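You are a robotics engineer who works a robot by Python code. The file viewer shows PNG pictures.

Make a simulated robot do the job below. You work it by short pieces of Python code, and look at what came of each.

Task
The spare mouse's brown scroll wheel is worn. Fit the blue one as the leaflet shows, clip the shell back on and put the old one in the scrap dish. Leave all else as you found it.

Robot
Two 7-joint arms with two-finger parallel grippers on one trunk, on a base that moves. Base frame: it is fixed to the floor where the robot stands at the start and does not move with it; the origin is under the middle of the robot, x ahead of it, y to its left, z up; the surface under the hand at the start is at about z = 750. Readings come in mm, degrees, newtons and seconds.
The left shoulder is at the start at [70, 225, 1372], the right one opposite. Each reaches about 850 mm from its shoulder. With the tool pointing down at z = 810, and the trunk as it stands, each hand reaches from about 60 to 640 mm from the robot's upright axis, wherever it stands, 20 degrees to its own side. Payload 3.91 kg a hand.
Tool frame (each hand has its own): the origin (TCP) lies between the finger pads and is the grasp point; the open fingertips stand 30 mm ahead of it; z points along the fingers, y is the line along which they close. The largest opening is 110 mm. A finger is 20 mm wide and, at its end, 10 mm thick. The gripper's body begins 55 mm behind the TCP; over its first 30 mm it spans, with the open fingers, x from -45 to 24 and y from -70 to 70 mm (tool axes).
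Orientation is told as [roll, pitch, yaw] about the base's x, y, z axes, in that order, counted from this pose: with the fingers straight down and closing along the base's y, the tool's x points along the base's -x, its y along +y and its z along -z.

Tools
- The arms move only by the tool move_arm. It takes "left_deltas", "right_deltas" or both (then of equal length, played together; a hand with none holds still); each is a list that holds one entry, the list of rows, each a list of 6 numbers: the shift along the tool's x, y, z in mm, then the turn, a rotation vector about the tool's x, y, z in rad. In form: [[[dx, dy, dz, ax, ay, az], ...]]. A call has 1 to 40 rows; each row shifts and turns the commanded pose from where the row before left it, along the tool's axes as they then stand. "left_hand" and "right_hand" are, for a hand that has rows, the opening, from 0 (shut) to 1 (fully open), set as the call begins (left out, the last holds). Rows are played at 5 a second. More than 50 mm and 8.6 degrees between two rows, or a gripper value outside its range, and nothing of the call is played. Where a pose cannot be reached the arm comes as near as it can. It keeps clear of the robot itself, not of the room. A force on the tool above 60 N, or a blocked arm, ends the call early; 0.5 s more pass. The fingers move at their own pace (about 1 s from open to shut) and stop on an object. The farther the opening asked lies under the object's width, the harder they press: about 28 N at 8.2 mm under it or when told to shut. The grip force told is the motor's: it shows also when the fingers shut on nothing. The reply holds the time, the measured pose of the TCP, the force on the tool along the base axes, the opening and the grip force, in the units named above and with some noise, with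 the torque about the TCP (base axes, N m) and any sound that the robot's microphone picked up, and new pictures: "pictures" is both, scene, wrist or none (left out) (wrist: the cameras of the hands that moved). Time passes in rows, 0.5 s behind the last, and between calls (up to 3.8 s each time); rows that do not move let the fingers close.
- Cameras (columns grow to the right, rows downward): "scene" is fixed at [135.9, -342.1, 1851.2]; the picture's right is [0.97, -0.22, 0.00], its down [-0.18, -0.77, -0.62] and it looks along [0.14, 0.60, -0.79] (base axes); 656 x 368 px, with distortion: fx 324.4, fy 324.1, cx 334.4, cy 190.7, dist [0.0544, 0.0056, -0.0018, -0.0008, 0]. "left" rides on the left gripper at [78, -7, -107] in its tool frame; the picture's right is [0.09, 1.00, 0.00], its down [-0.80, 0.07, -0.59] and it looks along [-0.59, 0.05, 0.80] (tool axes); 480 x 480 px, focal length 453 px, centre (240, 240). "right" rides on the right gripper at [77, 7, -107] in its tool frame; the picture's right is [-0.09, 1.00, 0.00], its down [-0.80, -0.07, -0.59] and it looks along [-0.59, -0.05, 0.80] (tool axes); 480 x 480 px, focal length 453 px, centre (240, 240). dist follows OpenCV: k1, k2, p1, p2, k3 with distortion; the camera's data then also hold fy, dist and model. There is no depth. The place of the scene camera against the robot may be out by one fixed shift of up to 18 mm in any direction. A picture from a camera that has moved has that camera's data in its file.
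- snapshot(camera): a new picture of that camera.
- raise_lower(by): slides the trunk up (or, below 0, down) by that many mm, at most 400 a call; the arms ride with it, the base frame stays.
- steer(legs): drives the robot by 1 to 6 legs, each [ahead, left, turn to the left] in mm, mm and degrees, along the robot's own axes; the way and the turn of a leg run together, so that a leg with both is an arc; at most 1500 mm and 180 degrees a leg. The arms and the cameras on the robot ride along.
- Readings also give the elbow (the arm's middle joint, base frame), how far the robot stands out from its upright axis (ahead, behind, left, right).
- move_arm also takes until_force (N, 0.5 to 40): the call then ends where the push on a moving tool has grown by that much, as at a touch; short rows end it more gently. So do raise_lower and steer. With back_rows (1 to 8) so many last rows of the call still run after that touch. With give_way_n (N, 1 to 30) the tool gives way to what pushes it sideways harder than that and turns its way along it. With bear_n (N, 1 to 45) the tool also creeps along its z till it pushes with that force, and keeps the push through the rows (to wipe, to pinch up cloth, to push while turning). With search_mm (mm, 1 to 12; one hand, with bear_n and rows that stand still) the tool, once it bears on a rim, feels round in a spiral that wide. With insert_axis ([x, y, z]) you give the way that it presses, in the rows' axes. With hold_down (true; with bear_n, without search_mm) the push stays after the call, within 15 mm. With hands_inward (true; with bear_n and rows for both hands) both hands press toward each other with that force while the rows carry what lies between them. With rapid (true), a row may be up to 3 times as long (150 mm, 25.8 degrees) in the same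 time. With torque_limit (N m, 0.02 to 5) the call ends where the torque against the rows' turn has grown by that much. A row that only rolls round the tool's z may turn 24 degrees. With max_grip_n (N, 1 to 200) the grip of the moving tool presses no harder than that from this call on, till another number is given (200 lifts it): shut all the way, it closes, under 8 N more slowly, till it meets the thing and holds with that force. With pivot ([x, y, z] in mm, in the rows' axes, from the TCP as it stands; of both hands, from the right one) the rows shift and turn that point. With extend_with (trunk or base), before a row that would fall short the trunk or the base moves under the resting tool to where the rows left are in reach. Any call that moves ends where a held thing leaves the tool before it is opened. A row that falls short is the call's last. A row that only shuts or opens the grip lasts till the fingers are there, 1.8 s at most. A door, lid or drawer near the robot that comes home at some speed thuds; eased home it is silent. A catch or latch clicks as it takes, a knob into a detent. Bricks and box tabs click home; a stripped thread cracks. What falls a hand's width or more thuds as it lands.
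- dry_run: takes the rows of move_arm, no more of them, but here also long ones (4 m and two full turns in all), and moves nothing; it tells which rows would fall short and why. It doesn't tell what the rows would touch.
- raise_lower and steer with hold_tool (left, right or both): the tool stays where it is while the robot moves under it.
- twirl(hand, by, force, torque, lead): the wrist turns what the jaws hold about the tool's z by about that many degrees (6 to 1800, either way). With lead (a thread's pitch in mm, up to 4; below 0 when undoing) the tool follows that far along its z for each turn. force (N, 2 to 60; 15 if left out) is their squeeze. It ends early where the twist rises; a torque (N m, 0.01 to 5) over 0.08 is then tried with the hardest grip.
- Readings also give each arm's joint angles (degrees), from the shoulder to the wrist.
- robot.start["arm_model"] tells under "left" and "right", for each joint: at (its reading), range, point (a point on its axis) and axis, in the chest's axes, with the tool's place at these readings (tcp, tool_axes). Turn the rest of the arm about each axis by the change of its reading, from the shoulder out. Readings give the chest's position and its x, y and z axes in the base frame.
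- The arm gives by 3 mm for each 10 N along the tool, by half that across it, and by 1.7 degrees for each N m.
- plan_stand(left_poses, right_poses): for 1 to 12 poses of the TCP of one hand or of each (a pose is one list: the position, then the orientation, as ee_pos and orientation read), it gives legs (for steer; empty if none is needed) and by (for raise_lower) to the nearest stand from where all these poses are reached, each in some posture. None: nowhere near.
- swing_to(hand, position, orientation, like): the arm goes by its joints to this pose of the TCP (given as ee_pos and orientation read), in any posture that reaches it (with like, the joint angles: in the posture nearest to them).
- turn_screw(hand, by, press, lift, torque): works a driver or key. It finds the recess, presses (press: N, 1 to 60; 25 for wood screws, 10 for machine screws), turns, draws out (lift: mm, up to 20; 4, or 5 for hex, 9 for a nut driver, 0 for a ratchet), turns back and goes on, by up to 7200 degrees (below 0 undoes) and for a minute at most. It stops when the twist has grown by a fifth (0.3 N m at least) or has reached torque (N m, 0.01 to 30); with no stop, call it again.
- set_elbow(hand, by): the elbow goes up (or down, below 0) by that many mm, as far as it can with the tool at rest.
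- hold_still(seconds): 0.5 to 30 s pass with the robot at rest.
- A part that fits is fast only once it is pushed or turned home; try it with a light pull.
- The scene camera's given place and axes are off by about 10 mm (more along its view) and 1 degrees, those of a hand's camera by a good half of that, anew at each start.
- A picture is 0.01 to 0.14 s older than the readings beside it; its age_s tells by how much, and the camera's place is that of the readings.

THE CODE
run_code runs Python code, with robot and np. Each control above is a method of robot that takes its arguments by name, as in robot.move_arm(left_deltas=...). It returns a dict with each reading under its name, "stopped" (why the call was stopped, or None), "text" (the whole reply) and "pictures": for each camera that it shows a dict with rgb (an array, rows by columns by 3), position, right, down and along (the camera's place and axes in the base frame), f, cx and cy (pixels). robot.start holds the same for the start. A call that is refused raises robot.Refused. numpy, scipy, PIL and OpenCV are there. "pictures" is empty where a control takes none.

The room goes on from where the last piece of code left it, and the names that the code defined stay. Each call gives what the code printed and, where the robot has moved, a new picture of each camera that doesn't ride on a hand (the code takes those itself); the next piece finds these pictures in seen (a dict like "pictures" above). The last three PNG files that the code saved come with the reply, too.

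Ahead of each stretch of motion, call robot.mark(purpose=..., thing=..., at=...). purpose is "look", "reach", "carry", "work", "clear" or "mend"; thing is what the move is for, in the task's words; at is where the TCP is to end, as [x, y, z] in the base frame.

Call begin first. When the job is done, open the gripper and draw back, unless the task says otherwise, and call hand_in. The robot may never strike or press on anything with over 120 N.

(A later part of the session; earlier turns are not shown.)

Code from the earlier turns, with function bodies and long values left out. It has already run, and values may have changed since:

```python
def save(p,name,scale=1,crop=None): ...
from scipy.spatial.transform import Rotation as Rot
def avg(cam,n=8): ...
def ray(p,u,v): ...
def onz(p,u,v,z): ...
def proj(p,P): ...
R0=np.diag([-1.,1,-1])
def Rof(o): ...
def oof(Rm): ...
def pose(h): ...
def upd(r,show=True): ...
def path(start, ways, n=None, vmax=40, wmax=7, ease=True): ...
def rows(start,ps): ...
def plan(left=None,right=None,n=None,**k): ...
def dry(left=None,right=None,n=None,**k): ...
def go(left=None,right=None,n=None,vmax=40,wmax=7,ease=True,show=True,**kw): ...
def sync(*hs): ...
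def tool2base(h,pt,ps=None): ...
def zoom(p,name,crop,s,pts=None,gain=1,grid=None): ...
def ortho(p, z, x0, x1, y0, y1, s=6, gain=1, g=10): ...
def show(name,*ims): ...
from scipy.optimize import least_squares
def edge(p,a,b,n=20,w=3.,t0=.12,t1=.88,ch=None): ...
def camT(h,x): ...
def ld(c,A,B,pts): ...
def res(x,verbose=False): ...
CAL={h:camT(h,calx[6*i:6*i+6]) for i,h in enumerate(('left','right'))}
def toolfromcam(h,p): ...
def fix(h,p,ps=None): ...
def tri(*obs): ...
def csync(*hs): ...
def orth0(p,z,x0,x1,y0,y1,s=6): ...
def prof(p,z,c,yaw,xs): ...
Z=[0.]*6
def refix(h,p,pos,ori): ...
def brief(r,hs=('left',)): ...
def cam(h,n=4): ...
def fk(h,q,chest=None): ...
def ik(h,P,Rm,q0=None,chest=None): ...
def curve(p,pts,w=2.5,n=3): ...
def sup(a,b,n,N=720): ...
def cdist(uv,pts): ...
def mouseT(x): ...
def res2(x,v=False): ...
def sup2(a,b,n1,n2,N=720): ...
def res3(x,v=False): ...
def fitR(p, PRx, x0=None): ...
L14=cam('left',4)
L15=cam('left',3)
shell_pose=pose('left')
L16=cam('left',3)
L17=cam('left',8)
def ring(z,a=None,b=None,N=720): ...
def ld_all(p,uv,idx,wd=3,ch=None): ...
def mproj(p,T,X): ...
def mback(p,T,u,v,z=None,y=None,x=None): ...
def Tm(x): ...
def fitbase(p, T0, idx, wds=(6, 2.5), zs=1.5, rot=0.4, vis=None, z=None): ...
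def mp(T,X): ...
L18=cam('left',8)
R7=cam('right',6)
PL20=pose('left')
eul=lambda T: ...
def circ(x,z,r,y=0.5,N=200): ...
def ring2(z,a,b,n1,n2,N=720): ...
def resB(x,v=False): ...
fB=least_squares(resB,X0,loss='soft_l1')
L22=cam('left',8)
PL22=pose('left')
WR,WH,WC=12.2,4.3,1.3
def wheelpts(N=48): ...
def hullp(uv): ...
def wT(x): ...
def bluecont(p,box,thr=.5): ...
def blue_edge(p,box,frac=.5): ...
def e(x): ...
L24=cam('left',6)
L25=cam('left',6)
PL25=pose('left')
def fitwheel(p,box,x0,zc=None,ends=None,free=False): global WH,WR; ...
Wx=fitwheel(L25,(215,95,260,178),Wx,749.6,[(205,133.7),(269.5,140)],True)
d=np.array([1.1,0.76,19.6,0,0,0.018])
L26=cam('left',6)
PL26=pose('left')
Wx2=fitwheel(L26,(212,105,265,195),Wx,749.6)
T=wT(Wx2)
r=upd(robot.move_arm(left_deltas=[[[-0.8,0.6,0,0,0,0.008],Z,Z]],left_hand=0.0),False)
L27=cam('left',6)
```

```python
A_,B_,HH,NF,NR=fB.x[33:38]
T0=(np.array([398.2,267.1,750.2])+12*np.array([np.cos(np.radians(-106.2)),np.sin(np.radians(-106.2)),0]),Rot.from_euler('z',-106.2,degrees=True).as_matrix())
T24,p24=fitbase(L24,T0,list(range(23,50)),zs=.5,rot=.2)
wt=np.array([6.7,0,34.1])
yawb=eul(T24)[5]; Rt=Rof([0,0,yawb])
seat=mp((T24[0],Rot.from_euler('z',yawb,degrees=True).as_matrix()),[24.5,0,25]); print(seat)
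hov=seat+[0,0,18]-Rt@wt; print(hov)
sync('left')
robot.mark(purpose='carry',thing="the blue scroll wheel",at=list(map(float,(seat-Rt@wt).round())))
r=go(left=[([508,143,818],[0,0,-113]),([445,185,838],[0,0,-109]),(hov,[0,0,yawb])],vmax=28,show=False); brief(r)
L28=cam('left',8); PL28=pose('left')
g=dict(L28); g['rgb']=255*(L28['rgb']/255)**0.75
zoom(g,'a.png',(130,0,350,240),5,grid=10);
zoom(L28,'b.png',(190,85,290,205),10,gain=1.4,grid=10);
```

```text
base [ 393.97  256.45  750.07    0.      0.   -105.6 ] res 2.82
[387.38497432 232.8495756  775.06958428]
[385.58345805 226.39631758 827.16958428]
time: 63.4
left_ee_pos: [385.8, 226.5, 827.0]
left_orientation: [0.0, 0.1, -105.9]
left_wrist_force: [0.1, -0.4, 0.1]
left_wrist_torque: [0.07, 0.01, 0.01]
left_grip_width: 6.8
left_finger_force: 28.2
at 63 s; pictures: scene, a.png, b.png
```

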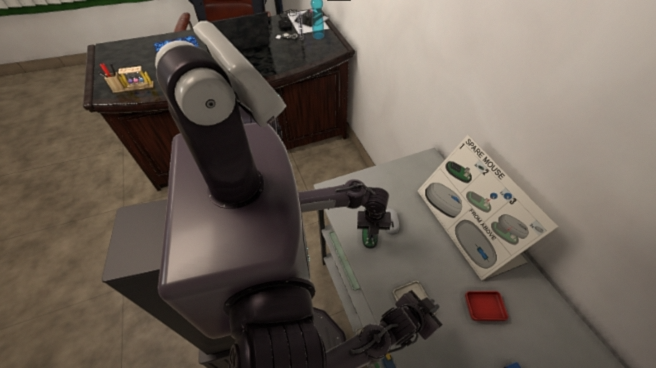

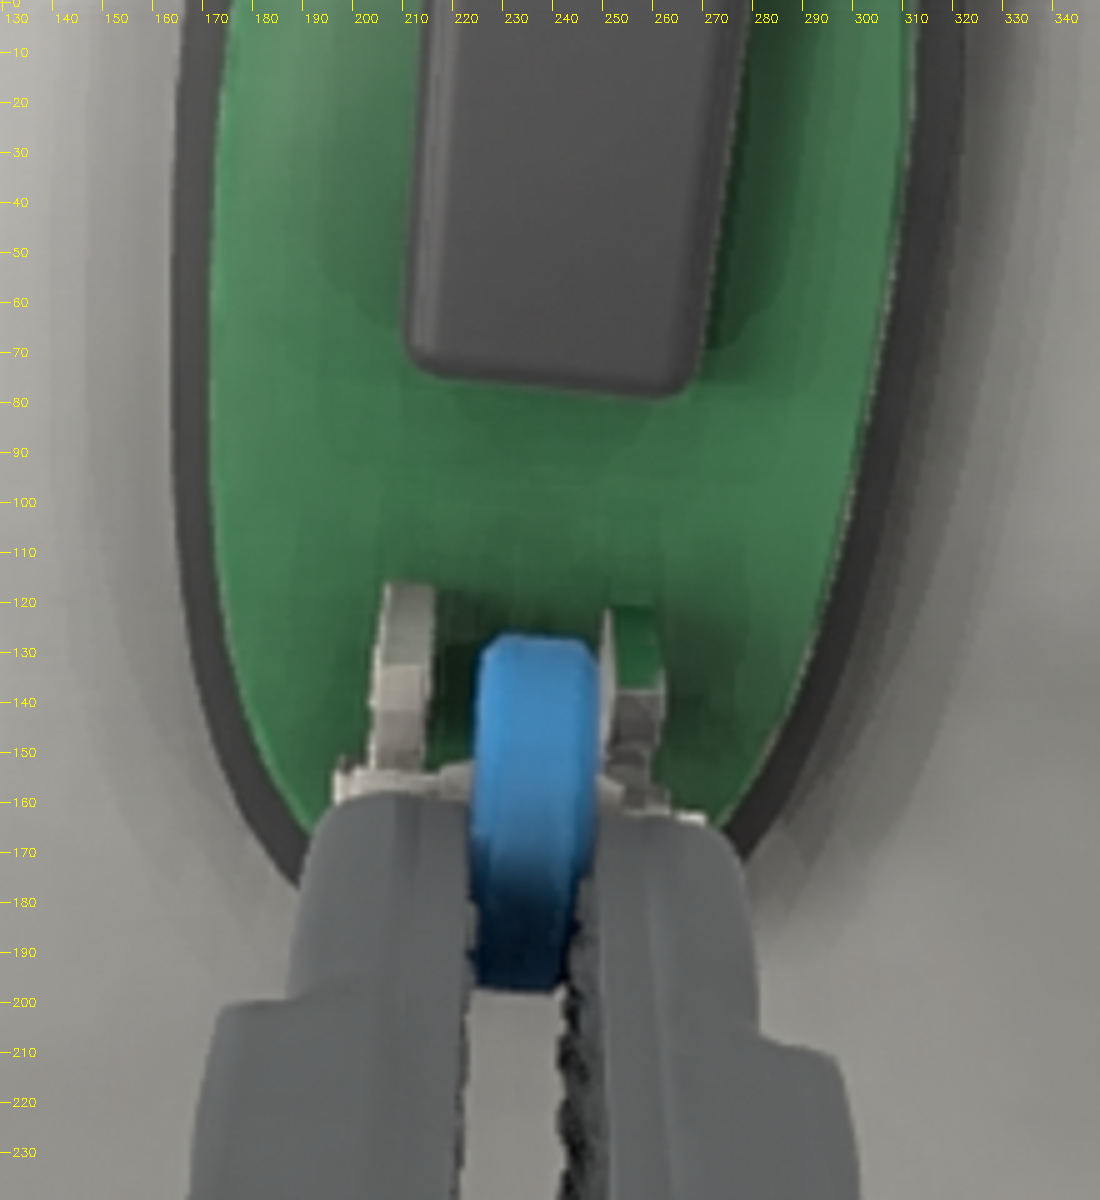

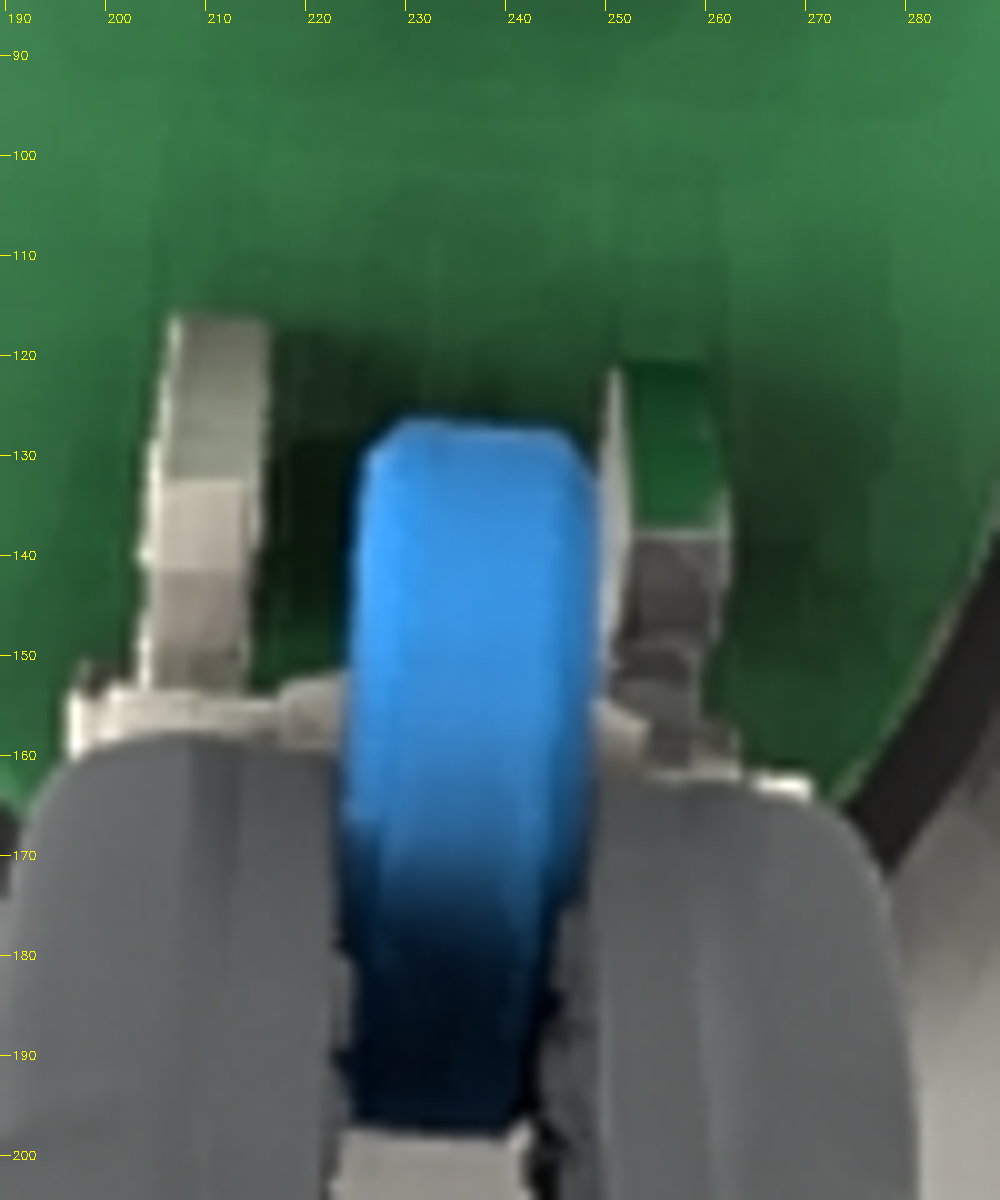

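```python
xr,xf,zt,yi,yo,wx,wz,wr,zp=fB.x[24:33]
PP=dict(cbi=[xr,-yi,zp],cbo=[xr,-yo,zp],cti=[xr,-yi,zt],cto=[xr,-yo,zt],mti=[xr,yi,zt],mto=[xr,yo,zt],mbi=[xr,yi,zp])
def fitposts(p,PLx,T0,obs,idx,z0=750.0,zs=.7):
    x0=eul(T0); x0[2]=z0; x0[3:5]=0; x=x0.copy()
    def ef(y,pts):
        T=Tm(y); o=[(mproj(p,T,[PP[k] for k in obs])-list(obs.values())).ravel()/.5,[(y[2]-z0)/zs],y[3:5]/.3,[(y[5]-x0[5])/2]]
        if pts is not None: o.append(cdist(mproj(p,T,ring(HH)),pts)/.5)
        return np.concatenate(o)
    x=least_squares(ef,x,args=(None,)).x
    uv=mproj(p,Tm(x),ring(HH,N=73)); idx=[i for i in idx if min(uv[i,1],uv[i+1,1])>4]
    pts=ld_all(p,uv,idx,3); s=least_squares(ef,x,args=(pts,),loss='soft_l1'); T=Tm(s.x)
    print('base',s.x.round(2)); print(s.fun.round(1))
    print('slot mouth in tool',(PLx[1].T@(mp(T,[wx,0,zt])-PLx[0])).round(2),'axle dir',(PLx[1].T@T[1][:,1]).round(4))
    return T,pts
T28,pts=fitposts(L28,PL28,T24,dict(cbi=(216.3,116.7),cbo=(206.4,115.8),cti=(215.3,132.9),cto=(204.2,132),mti=(252.6,137.3),mto=(262.5,138),mbi=(250.3,120.5)),list(range(6,26))+list(range(46,66)))
# the held wheel in the tool frame
c=CAL['left']
for z in(33.5,34.1,34.7):
    def e(x):
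        T=(np.array([x[0],x[1],z]),R0@Rot.from_euler('z',x[2],degrees=True).as_matrix())
        a=cdist(hullp(mproj(c,T,wheelpts())),np.vstack([edge(L28,(231,126.3),(245,127.5),n=4,w=2),edge(L28,(226,197.6),(239,198.2),n=4,w=2),edge(L28,(225.5,133),(224.3,150),n=4,w=2)]))
        return np.r_[a,(mproj(c,T,[[0,12.5,0]])[0,0]-270.3),(mproj(c,T,[[0,-12.5,0]])[0,0]-199),x[2]/.5]
    s=least_squares(e,[6.7,0,0]); print(z,s.x.round(2),s.fun.round(1))
print('slots',[mback(L28,T28,*uv,z=zt).round(1) for uv in[(209.5,132.5),(209,141.2),(257,137.7),(256,149)]])
print('slots22',[mback(L22,Tm(fB.x[12:18]) if False else (Tm(fB.x[12:18])[0]+PL22[0]-PL20[0],Tm(fB.x[12:18])[1]),*uv,z=zt).round(1) for uv in[(200.5,276.5),(200,284.7),(199.5,295.3),(199,303),(250,281),(249,290),(247.5,297),(247,306.3)]])
```

```text
base [ 393.05  255.09  751.53    0.05    0.17 -106.38]
[-0.5 -0.9  0.2 -1.1 -2.   0.7 -0.5  0.4  0.4 -0.2  1.   0.4  2.7 -1.1  2.2  0.2  0.6 -0.4  0.4  0.2  0.1  0.2 -0.2  0.3  0.3  0.1 -0.4  0.2  0.6 -0.3  0.3
  0.1  0.5 -3.7  0.3 -3.6 -3.5 -1.4 -0.3 -0.9 -0.1 -0.4 -0.5 -0.5 -0.4 -0.2 -0.1 -0.1 -0.2 -0.3  0.4  0.   0.4  0.5  0.5  0.9  0.7]
slot mouth in tool [ 4.79 -1.09 47.41] axle dir [-0.0084  1.     -0.0008]
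33.5 [ 7.02 -0.02 -0.01] [ 0.2 -0.1 -0.   0.2 -0.   0.2  0.1 -0.1  0.1 -0.1 -0.4 -0.3  0.3  0.4 -0. ]
34.1 [ 6.73 -0.   -0.  ] [ 0.3  0.   0.1  0.3  0.1  0.4  0.3  0.   0.1 -0.1 -0.4 -0.3  0.1  0.5 -0. ]
34.7 [6.43 0.01 0.  ] [ 0.5  0.1  0.2  0.5  0.3  0.5  0.4  0.2  0.2 -0.1 -0.4 -0.3 -0.   0.6  0. ]
slots [array([17.9, -8.9, 28.1]), array([21.3, -8.9, 28.1]), array([18.1,  8.7, 28.1]), array([22.6,  8.9, 28.1])]
slots22 [array([17.8, -8.9, 28.1]), array([21.7, -8.8, 28.1]), array([26.9, -8.7, 28.1]), array([30.8, -8.7, 28.1]), array([18.1,  9. , 28.1]), array([22.5,  9.2, 28.1]), array([26. ,  9. , 28.1]), array([30.7,  9.4, 28.1])]
at 63 s; pictures: none, as the robot has not moved
```

```python
d=np.array([-2.3,-1.1,9.2,0,0,0.0084])
r=upd(robot.move_arm(left_deltas=[[list(d*k) for k in(.25,.4,.25,.1)]]),False); brief(r)
L29=cam('left',8); PL29=pose('left')
zoom(L29,'b.png',(190,85,290,205),10,mproj(L29,T28,list(PP.values())),gain=1.4,grid=10);
```

```text
time: 64.6
left_ee_pos: [385.9, 224.5, 817.9]
left_orientation: [-0.1, 0.1, -106.5]
left_wrist_force: [-0.5, 0.5, 0.4]
left_wrist_torque: [-0.02, 0.03, -0.01]
left_grip_width: 6.8
left_finger_force: 27.7
at 65 s; pictures: scene, b.png
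```

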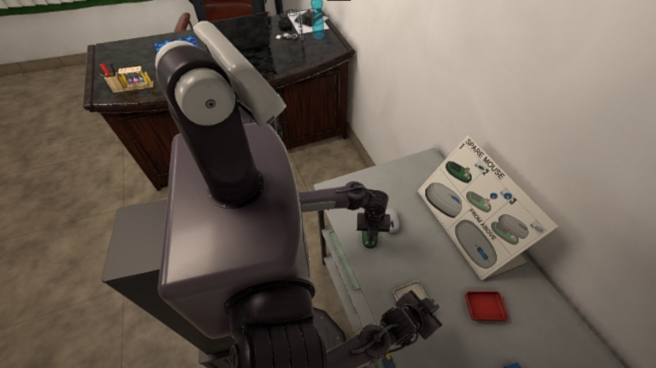

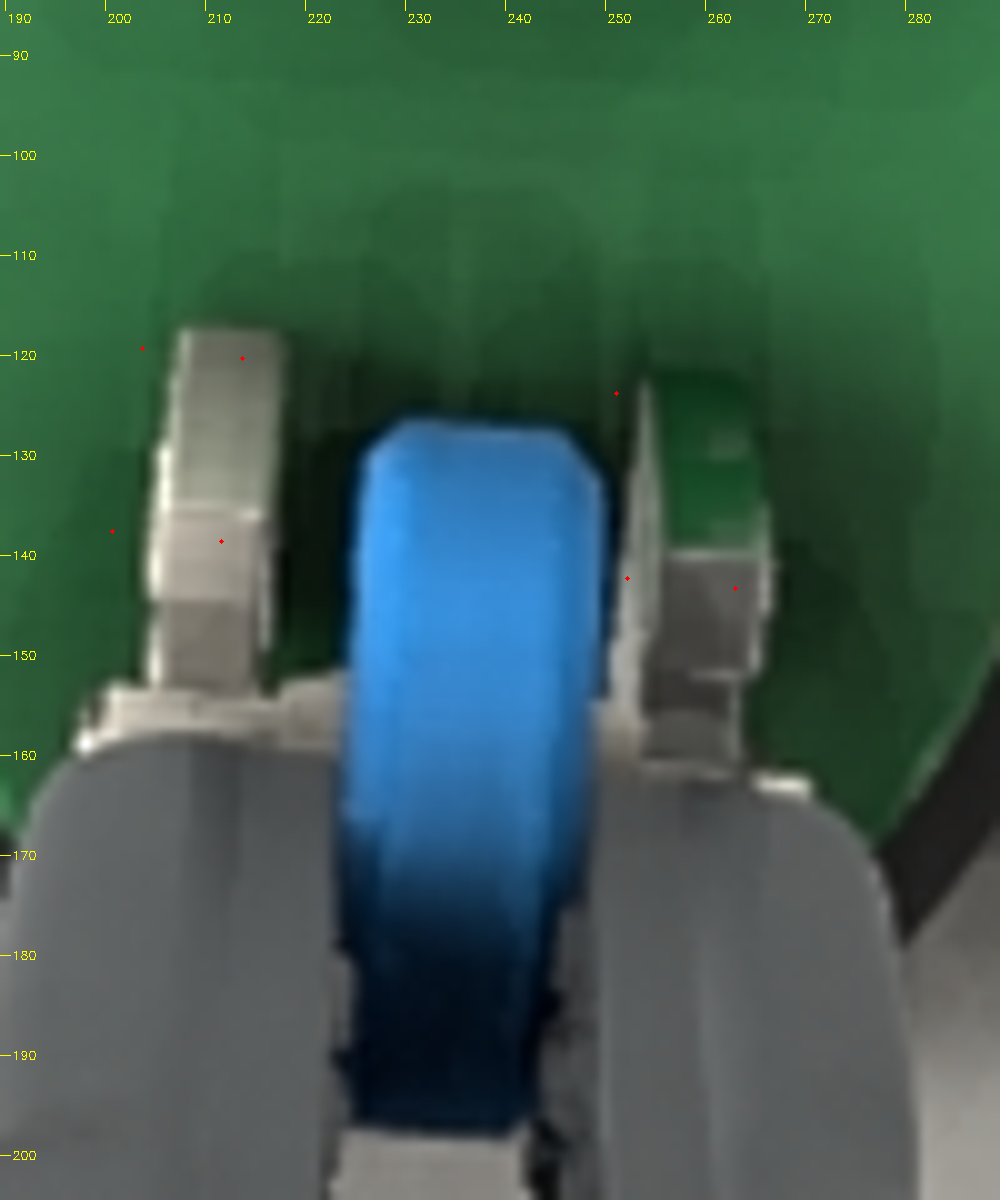

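```python
T29,pts=fitposts(L29,PL29,T28,dict(cbi=(218,117.8),cbo=(207.2,117.1),cti=(217,135.6),cto=(205.2,134.6),mti=(255.8,139.5),mto=(266.6,140.3),mbi=(253.3,121.6)),list(range(6,26))+list(range(46,66)),z0=750.7)
```

```text
base [ 394.59  255.83  751.38    0.03    0.26 -106.21]
[-1.1 -0.3  0.3 -0.8 -2.7  0.4 -1.   0.4  1.1 -0.2  1.1  0.2  3.2 -1.1  1.   0.1  0.9  0.1  0.6  0.5  0.6 -0.1 -0.3  0.2  0.2  0.  -0.6  0.1 -0.6 -0.2  0.3
 -0.3 -0.   0.8 -0.7 -0.1 -3.4 -0.5 -0.8 -0.5 -0.3 -0.3 -0.2 -0.1 -0.2 -0.3 -0.5 -0.5  0.4 -0.3  0.5  0.4  0.2  0.4  0.7  0.6]
slot mouth in tool [ 7.79 -0.39 38.51] axle dir [ 0.0051  1.     -0.0023]
at 65 s; pictures: none, as the robot has not moved
```

```python
r=upd(robot.move_arm(left_deltas=[[[0.4,-0.25,1,0,0,-0.002],[0.2,-0.1,1,0,0,-0.002]]+[[0,0,0.9,0,0,0]]*8],until_force=2.0),False); brief(r)
L30=cam('left',8); PL30=pose('left')
zoom(L30,'b.png',(190,85,290,205),10,gain=1.5,grid=10);
```

```text
time: 67.1
left_ee_pos: [383.9, 225.2, 810.8]
left_orientation: [-0.1, 0.1, -106.0]
left_wrist_force: [-0.8, -0.5, 1.1]
left_wrist_torque: [0.0, -0.03, 0.0]
left_grip_width: 6.8
left_finger_force: 27.9
stopped in row 10 (left hand): the force on the tool changed by as much as was asked; the commanded pose now lies on the row's line, as far along as the tool got
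at 67 s; pictures: scene, b.png
```

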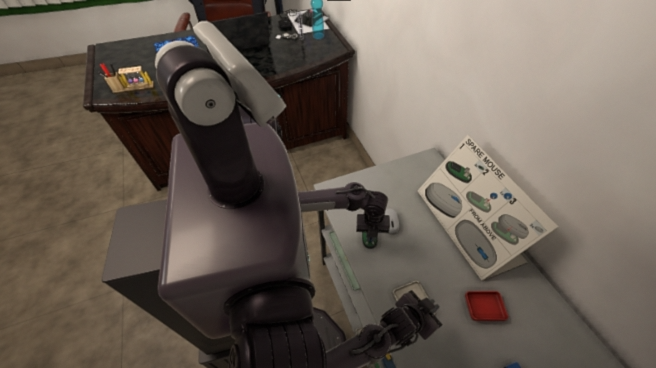

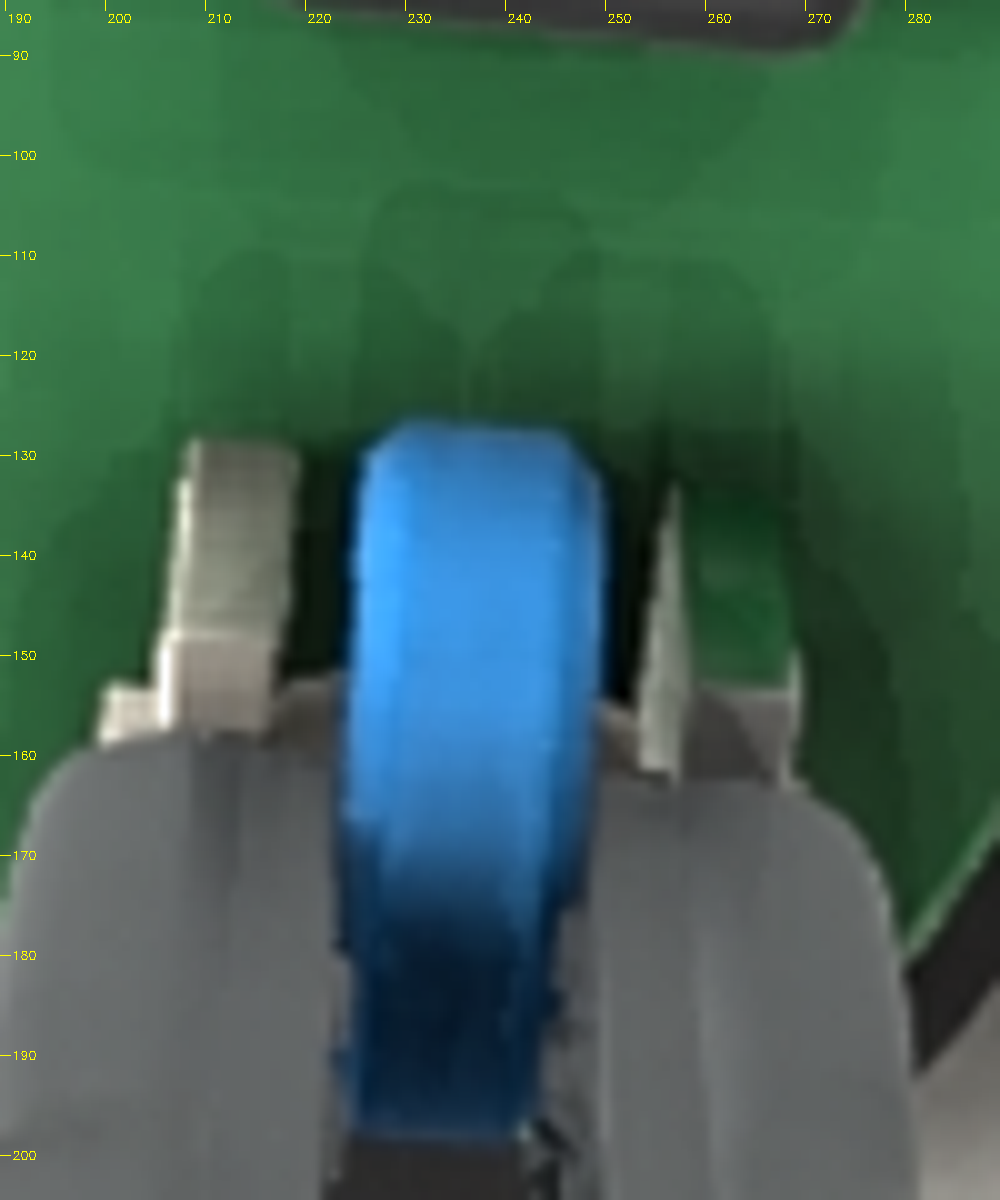

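```python
T30,pts=fitposts(L30,PL30,T29,dict(cbi=(219.6,129),cbo=(208.2,128.2),cti=(217.4,148.3),cto=(205.5,147.4),mti=(258.5,153),mto=(269.6,153.8),mbi=(256.4,132.8)),list(range(6,26))+list(range(46,66)),z0=750.9)
print('wheel in mouse',T30[1].T@(tool2base('left',[6.85,0,33.8],PL30)-T30[0]))
# old wheel: depth from the thick axle end in the front view, and its outline in the two top views
T7=Tm(fB.x[18:24]); Ta,Tb_=Tm(fB.x[:6]),Tm(fB.x[6:12])
def e(x):
    return np.r_[cdist(mproj(R7,T7,circ(x[0],x[1],2.45,-6.8)),[(247,171.4)]),cdist(mproj(R7,T7,circ(x[0],x[1],2.45,-11.8)),[(264,171.5)]),cdist(mproj(R7,T7,circ(x[0],x[1],12.2)),[(225.5,206.3)]),
      cdist(mproj(L17,Ta,circ(x[0],x[1],12.2)),[(222,224.2),(217,279.1)]),cdist(mproj(L18,Tb_,circ(x[0],x[1],12.2)),[(228.5,245.2),(224,309.6)])]
s=least_squares(e,[24.5,25]); print(s.x,s.fun.round(1))
```

```text
base [ 392.89  255.05  751.84    0.08    0.34 -106.31]
[-2.1 -0.4 -0.  -0.9 -1.3  0.7 -0.1  0.3  0.6 -0.5  0.7  0.1  1.5 -0.3  1.3  0.3  1.1 -0.1  0.1  0.2  0.4  0.4 -0.  -0.1  0.3  0.2  0.1 -0.5  0.2 -0.4  0.
 -0.4  0.3 -0.3  0.3 -0.3 -4.5 -0.6 -0.1 -0.3 -1.  -0.6 -0.3 -0.1 -0.   0.   0.1 -0.  -0.1 -0.3 -0.  -0.1  0.1  0.4  0.1  1.   0.7]
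slot mouth in tool [ 6.42  0.29 30.99] axle dir [-0.0054  1.     -0.0032]
wheel in mouse [24.11161002 -0.3060576  25.32232599]
[22.95623409 27.34794146] [-2.   1.5 -1.1 -0.5 -0.5 -0.5 -0.1]
at 67 s; pictures: none, as the robot has not moved
```

```python
robot.mark(purpose='work',thing="the blue scroll wheel",at=[384,225,810])
r=upd(robot.move_arm(left_deltas=[[[0,0,0.6,0,0,0]]*4],until_force=4.5),False); brief(r)
L31=cam('left',4)
show('a.png',zoom(L30,None,(190,85,290,205),7,gain=1.5,grid=10),zoom(L31,None,(190,85,290,205),7,gain=1.5,grid=10))
```

```text
time: 68.8
left_ee_pos: [384.1, 225.7, 810.8]
left_orientation: [-0.2, 0.1, -106.0]
left_wrist_force: [-0.5, -0.2, 0.5]
left_wrist_torque: [0.0, 0.0, -0.01]
left_grip_width: 6.8
left_finger_force: 27.8
stopped in row 4 (left hand): the force on the tool changed by as much as was asked; the commanded pose now lies on the row's line, as far along as the tool got
at 69 s; pictures: scene, a.png
```

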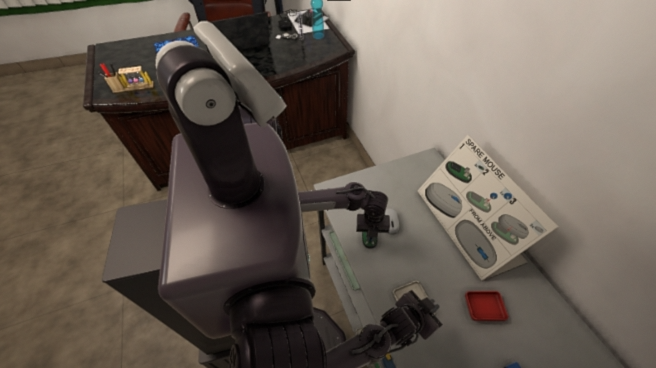

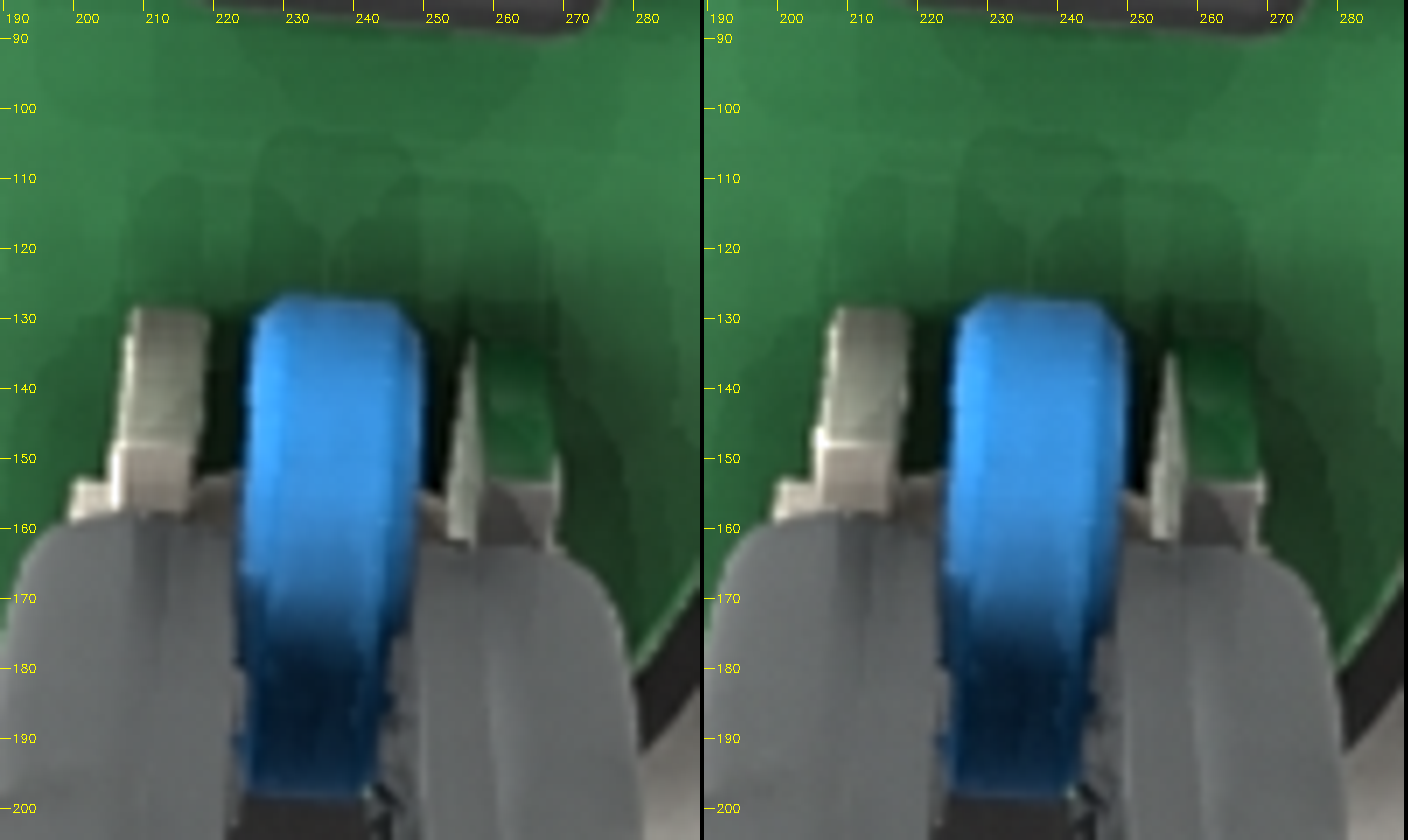

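```python
robot.mark(purpose='clear',thing="the blue scroll wheel",at=[388,238,835])
r=upd(robot.move_arm(left_deltas=[[Z,Z,[0,0,-2,0,0,0],[1,0,-7,0,0,0],[5,0,-9,0,0,0],[8,1,-6,0,0,0]]],left_hand=0.66),False); brief(r)
L32=cam('left',8); PL32=pose('left')
g=dict(L32); g['rgb']=255*(L32['rgb']/255)**0.8
zoom(g,'a.png',(130,0,350,260),4,grid=10);
zoom(L32,'b.png',(185,135,285,230),12,mproj(L32,T30,list(PP.values())),gain=1.35,grid=10);
```

```text
time: 71.7
left_ee_pos: [389.4, 237.0, 834.1]
left_orientation: [0.2, 0.1, -106.0]
left_wrist_force: [-0.3, -0.6, -0.1]
left_wrist_torque: [-0.02, -0.01, -0.03]
left_grip_width: 72.8
left_finger_force: 0.0
at 72 s; pictures: scene, a.png, b.png
```

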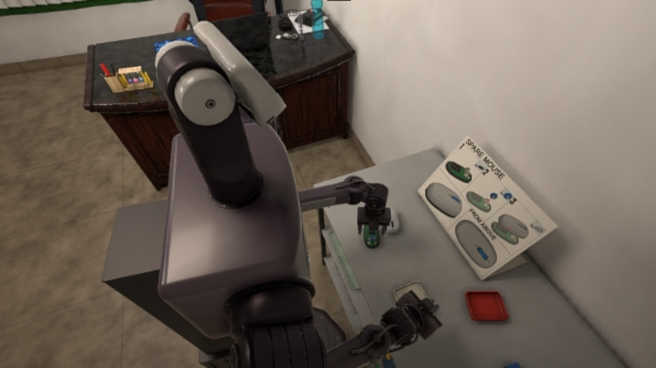

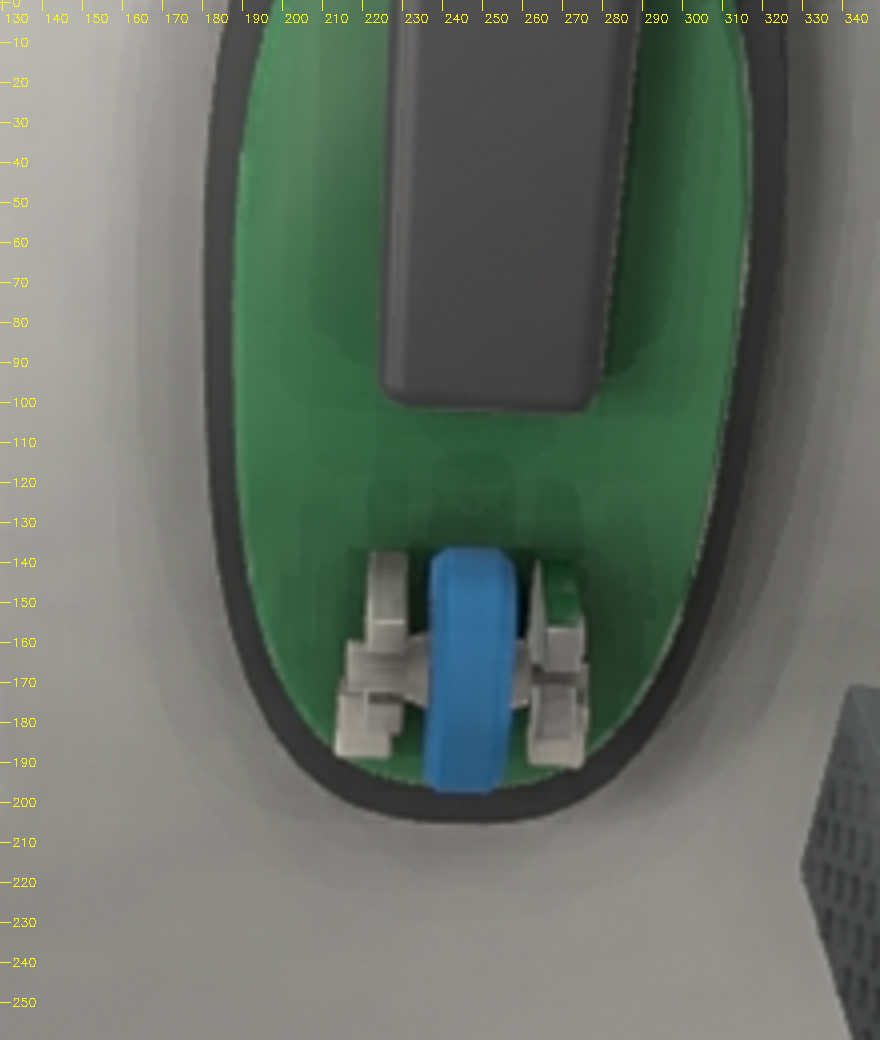

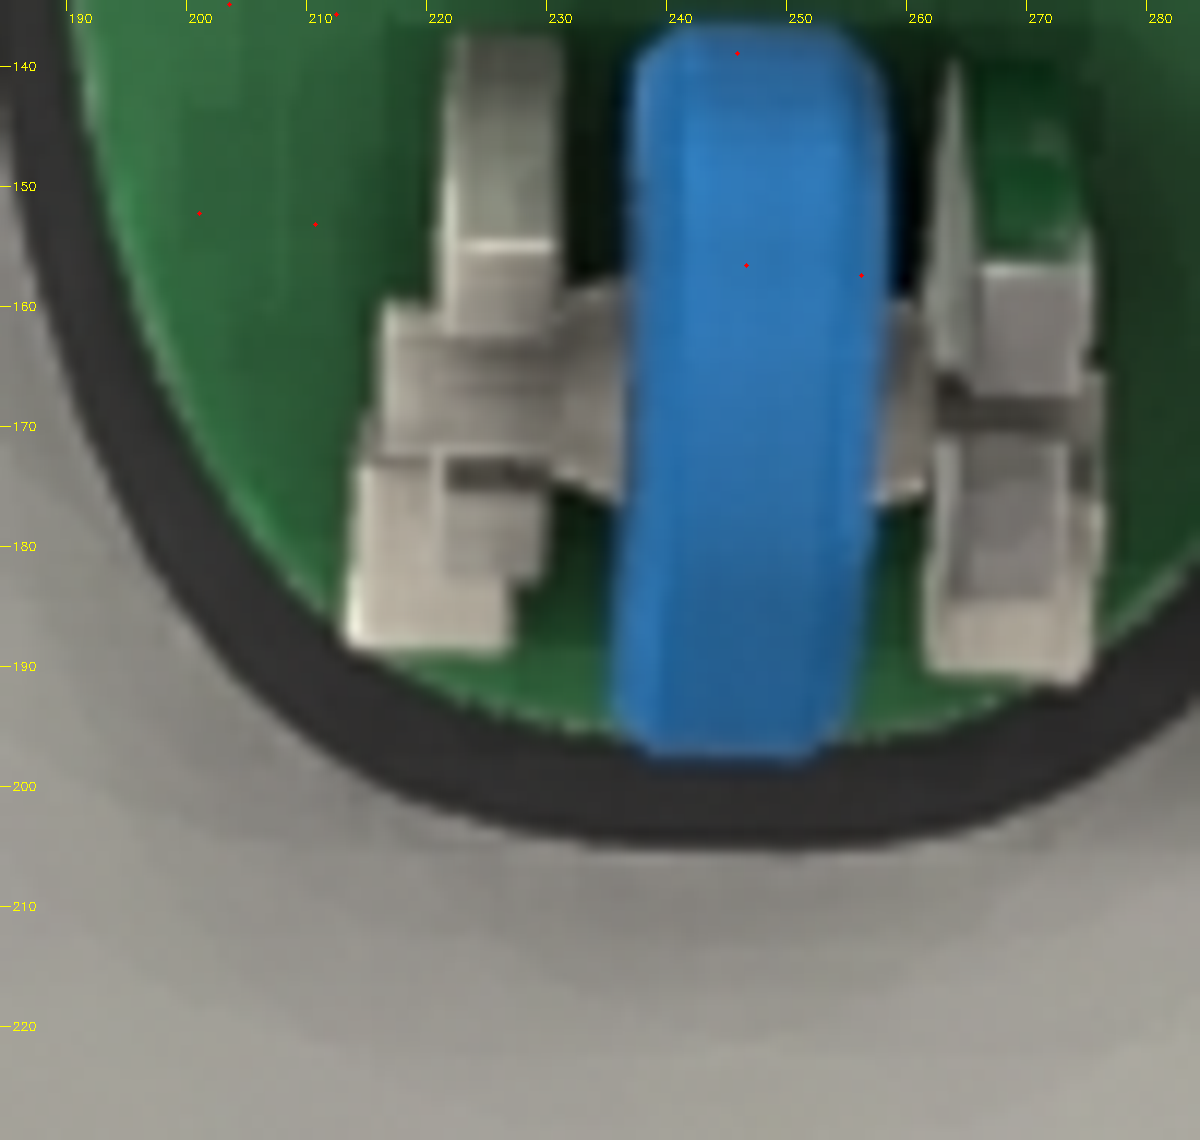

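```python
T32,pts=fitposts(L32,PL32,T30,dict(cbi=(231.3,137.6),cbo=(221.8,137.2),cti=(230.7,155),cto=(220.6,154.6),mti=(266,156.3),mto=(275.5,156.4),mbi=(263.7,139.5)),list(range(0,24))+list(range(48,72)),z0=750.9)
for z in (24,25.3,26.5): print(z,[mback(L32,T32,*uv,z=z).round(1) for uv in[(216.3,166),(276.3,169),(246,167)]])
def e(x): return np.r_[cdist(mproj(L32,T32,circ(24.4,x[0],x[1],0)),[(247,136.4),(245,197.7)])]
print('blue z,r',least_squares(e,[25,12.2]).x)
for p,T,uv in((L17,Ta,[(222,224.2),(217,279.1)]),(L18,Tb_,[(228.5,245.2),(224,309.6)])):
    print('old z,r',least_squares(lambda x:cdist(mproj(p,T,circ(24.4,x[0],x[1],0)),uv),[25,12.2]).x)
print(shell_pose[0],oof(shell_pose[1]))
```

```text
base [ 399.63  253.35  751.39    0.19    0.58 -103.52]
[-0.8 -0.8  0.3 -1.  -0.5 -0.3  0.5 -0.5  0.5  0.7  0.6  1.5  1.  -1.2  0.7  0.6  1.9  1.4  0.7  0.2  0.1  0.2 -0.1 -0.1 -0.1  0.3 -0.1 -0.4 -0.2 -0.1 -0.4
 -0.2  0.3  0.2  0.2  0.1  0.4  0.5  0.4 -3.5 -3.2 -3.1 -0.3  0.1 -0.  -0.   0.1 -0.1 -0.2 -0.5 -0.6  0.2 -0.  -0.5 -0.2 -0.1  0.  -0.2  0.5  0.3  0.1  0.4
  0.4  0.   0.2 -0. ]
slot mouth in tool [-6.36  6.12 54.84] axle dir [0.0433 0.9991 0.0003]
24 [array([ 25.4, -12.7,  24. ]), array([25.4, 12.2, 24. ]), array([25.2, -0.4, 24. ])]
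25.3 [array([ 24.7, -12.7,  25.3]), array([24.7, 12.1, 25.3]), array([24.5, -0.5, 25.3])]
26.5 [array([ 24.1, -12.6,  26.5]), array([24.1, 11.9, 26.5]), array([23.9, -0.5, 26.5])]
blue z,r [19.97097269 15.48336697]
old z,r [33.04760837 17.15817058]
old z,r [30.45785739 16.91394531]
[490.7 295.3 781.8] [  -0.3    0.2 -100. ]
at 72 s; pictures: none, as the robot has not moved
```

```python
print([mback(p,T,*uv,x=24.5).round(1) for p,T,uv in((L17,Ta,(219.5,251.7)),(L18,Tb_,(226.2,277.4)),(L32,T32,(246,167)))])
sync('left')
robot.mark(purpose='reach',thing="the mouse's shell",at=[490,295,783])
r=go(left=[([445,270,838],[0,0,-103]),([486,293,822],[0,0,-100.5]),([490.3,295.2,800],[0,0,-100.2]),([490.3,295.2,784],[0,0,-100.2])],vmax=24,show=False); brief(r)
L33=cam('left',4); PL33=pose('left')
def shellfit(p,ref=L15):
    # shell's pose in the tool frame, from its slot and its rear rim
    out=[]
    g=p['rgb'].mean(2); c=CAL['left']
    return out
show('a.png',zoom(L16,None,(100,0,380,320),3,gain=1.1,grid=20),zoom(L33,None,(100,0,380,320),3,gain=1.1,grid=20))
```

```text
[array([24.5,  0.6, 25.4]), array([24.5,  0.6, 25.5]), array([24.5, -0.5, 25.3])]
time: 74.1
left_ee_pos: [490.2, 296.5, 783.1]
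left_orientation: [-0.3, 0.3, -100.3]
left_wrist_force: [-0.1, 0.7, -0.9]
left_wrist_torque: [0.03, 0.01, 0.02]
left_grip_width: 72.8
left_finger_force: 0.1
at 74 s; pictures: scene, a.png
```

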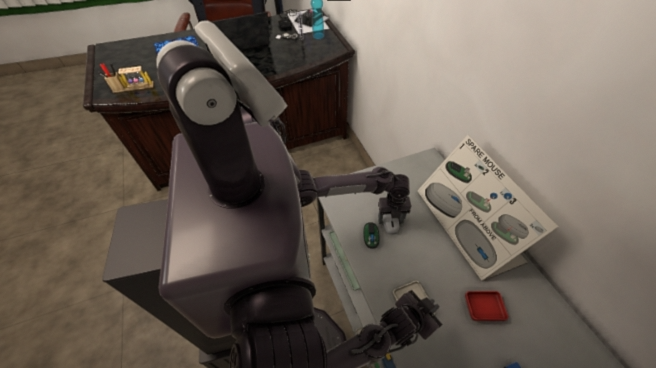

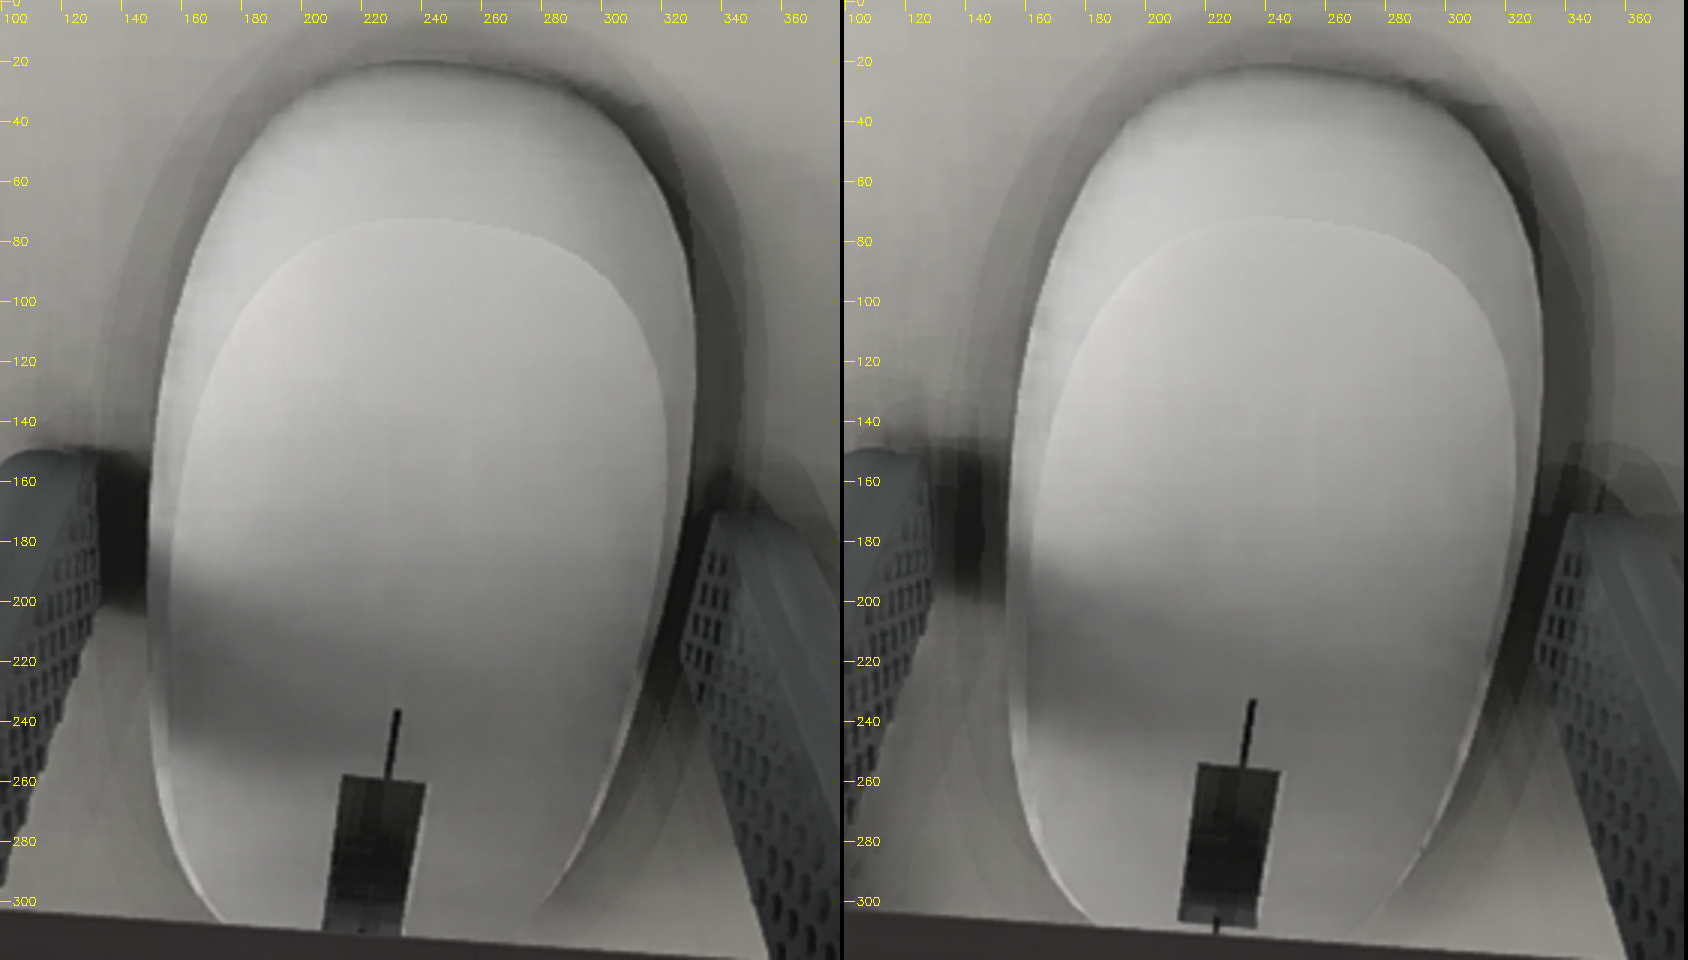

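```python
r=upd(robot.move_arm(left_deltas=[[[0,1.0,1.0,0,0,0],Z,Z]],left_hand=0.0),False); brief(r)
L34=cam('left',4)
# relative pose of the shell against the earlier grip, by matching its outline and slot
def feat(p):
    c=CAL['left']
    lft=edge(p,(151,170),(156,105),n=6,w=5); rgt=edge(p,(331,105),(329,160),n=6,w=5)
    rear=curve(p,[(203,29.5),(212,25),(223,21.5),(236,19.8),(250,20.5),(265,23),(279,27.5),(290,33.5)],w=3,n=1)
    sl=edge(p,(214.5,258),(242,260.6),n=4,w=6,t0=.1,t1=.35); s1=edge(p,(213.3,263),(208.5,300),n=4,w=4); s2=edge(p,(242,264),(235.5,300),n=4,w=4)
    return dict(lft=lft.mean(0),rgt=rgt.mean(0),rear=rear.mean(0),slot=sl.mean(0),s1=s1.mean(0),s2=s2.mean(0))
for p in(L14,L15,L34): print({k:v.round(1).tolist() for k,v in feat(p).items()})
show('a.png',zoom(L15,None,(100,0,380,320),3,gain=1.1,grid=20),zoom(L34,None,(100,0,380,320),3,gain=1.1,grid=20))
```

```text
time: 75.3
left_ee_pos: [492.2, 296.4, 784.4]
left_orientation: [-0.2, 0.1, -100.2]
left_wrist_force: [-0.3, 0.2, 0.0]
left_mean force: [0.0, -0.09, -0.14]
left_wrist_torque: [0.01, 0.01, 0.01]
left_grip_width: 57.1
left_finger_force: 27.9
{'lft': [151.4, 137.3], 'rgt': [329.9, 132.5], 'rear': [240.8, 22.9], 'slot': [220.7, 258.6], 's1': [210.0, 281.4], 's2': [238.7, 282.0]}
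{'lft': [151.5, 137.3], 'rgt': [329.7, 132.5], 'rear': [240.8, 24.3], 'slot': [220.7, 258.3], 's1': [209.8, 281.4], 's2': [237.2, 281.7]}
{'lft': [152.1, 137.4], 'rgt': [327.9, 132.4], 'rear': [240.8, 24.4], 'slot': [221.0, 255.1], 's1': [209.6, 281.3], 's2': [236.8, 281.6]}
at 75 s; pictures: scene, a.png
```

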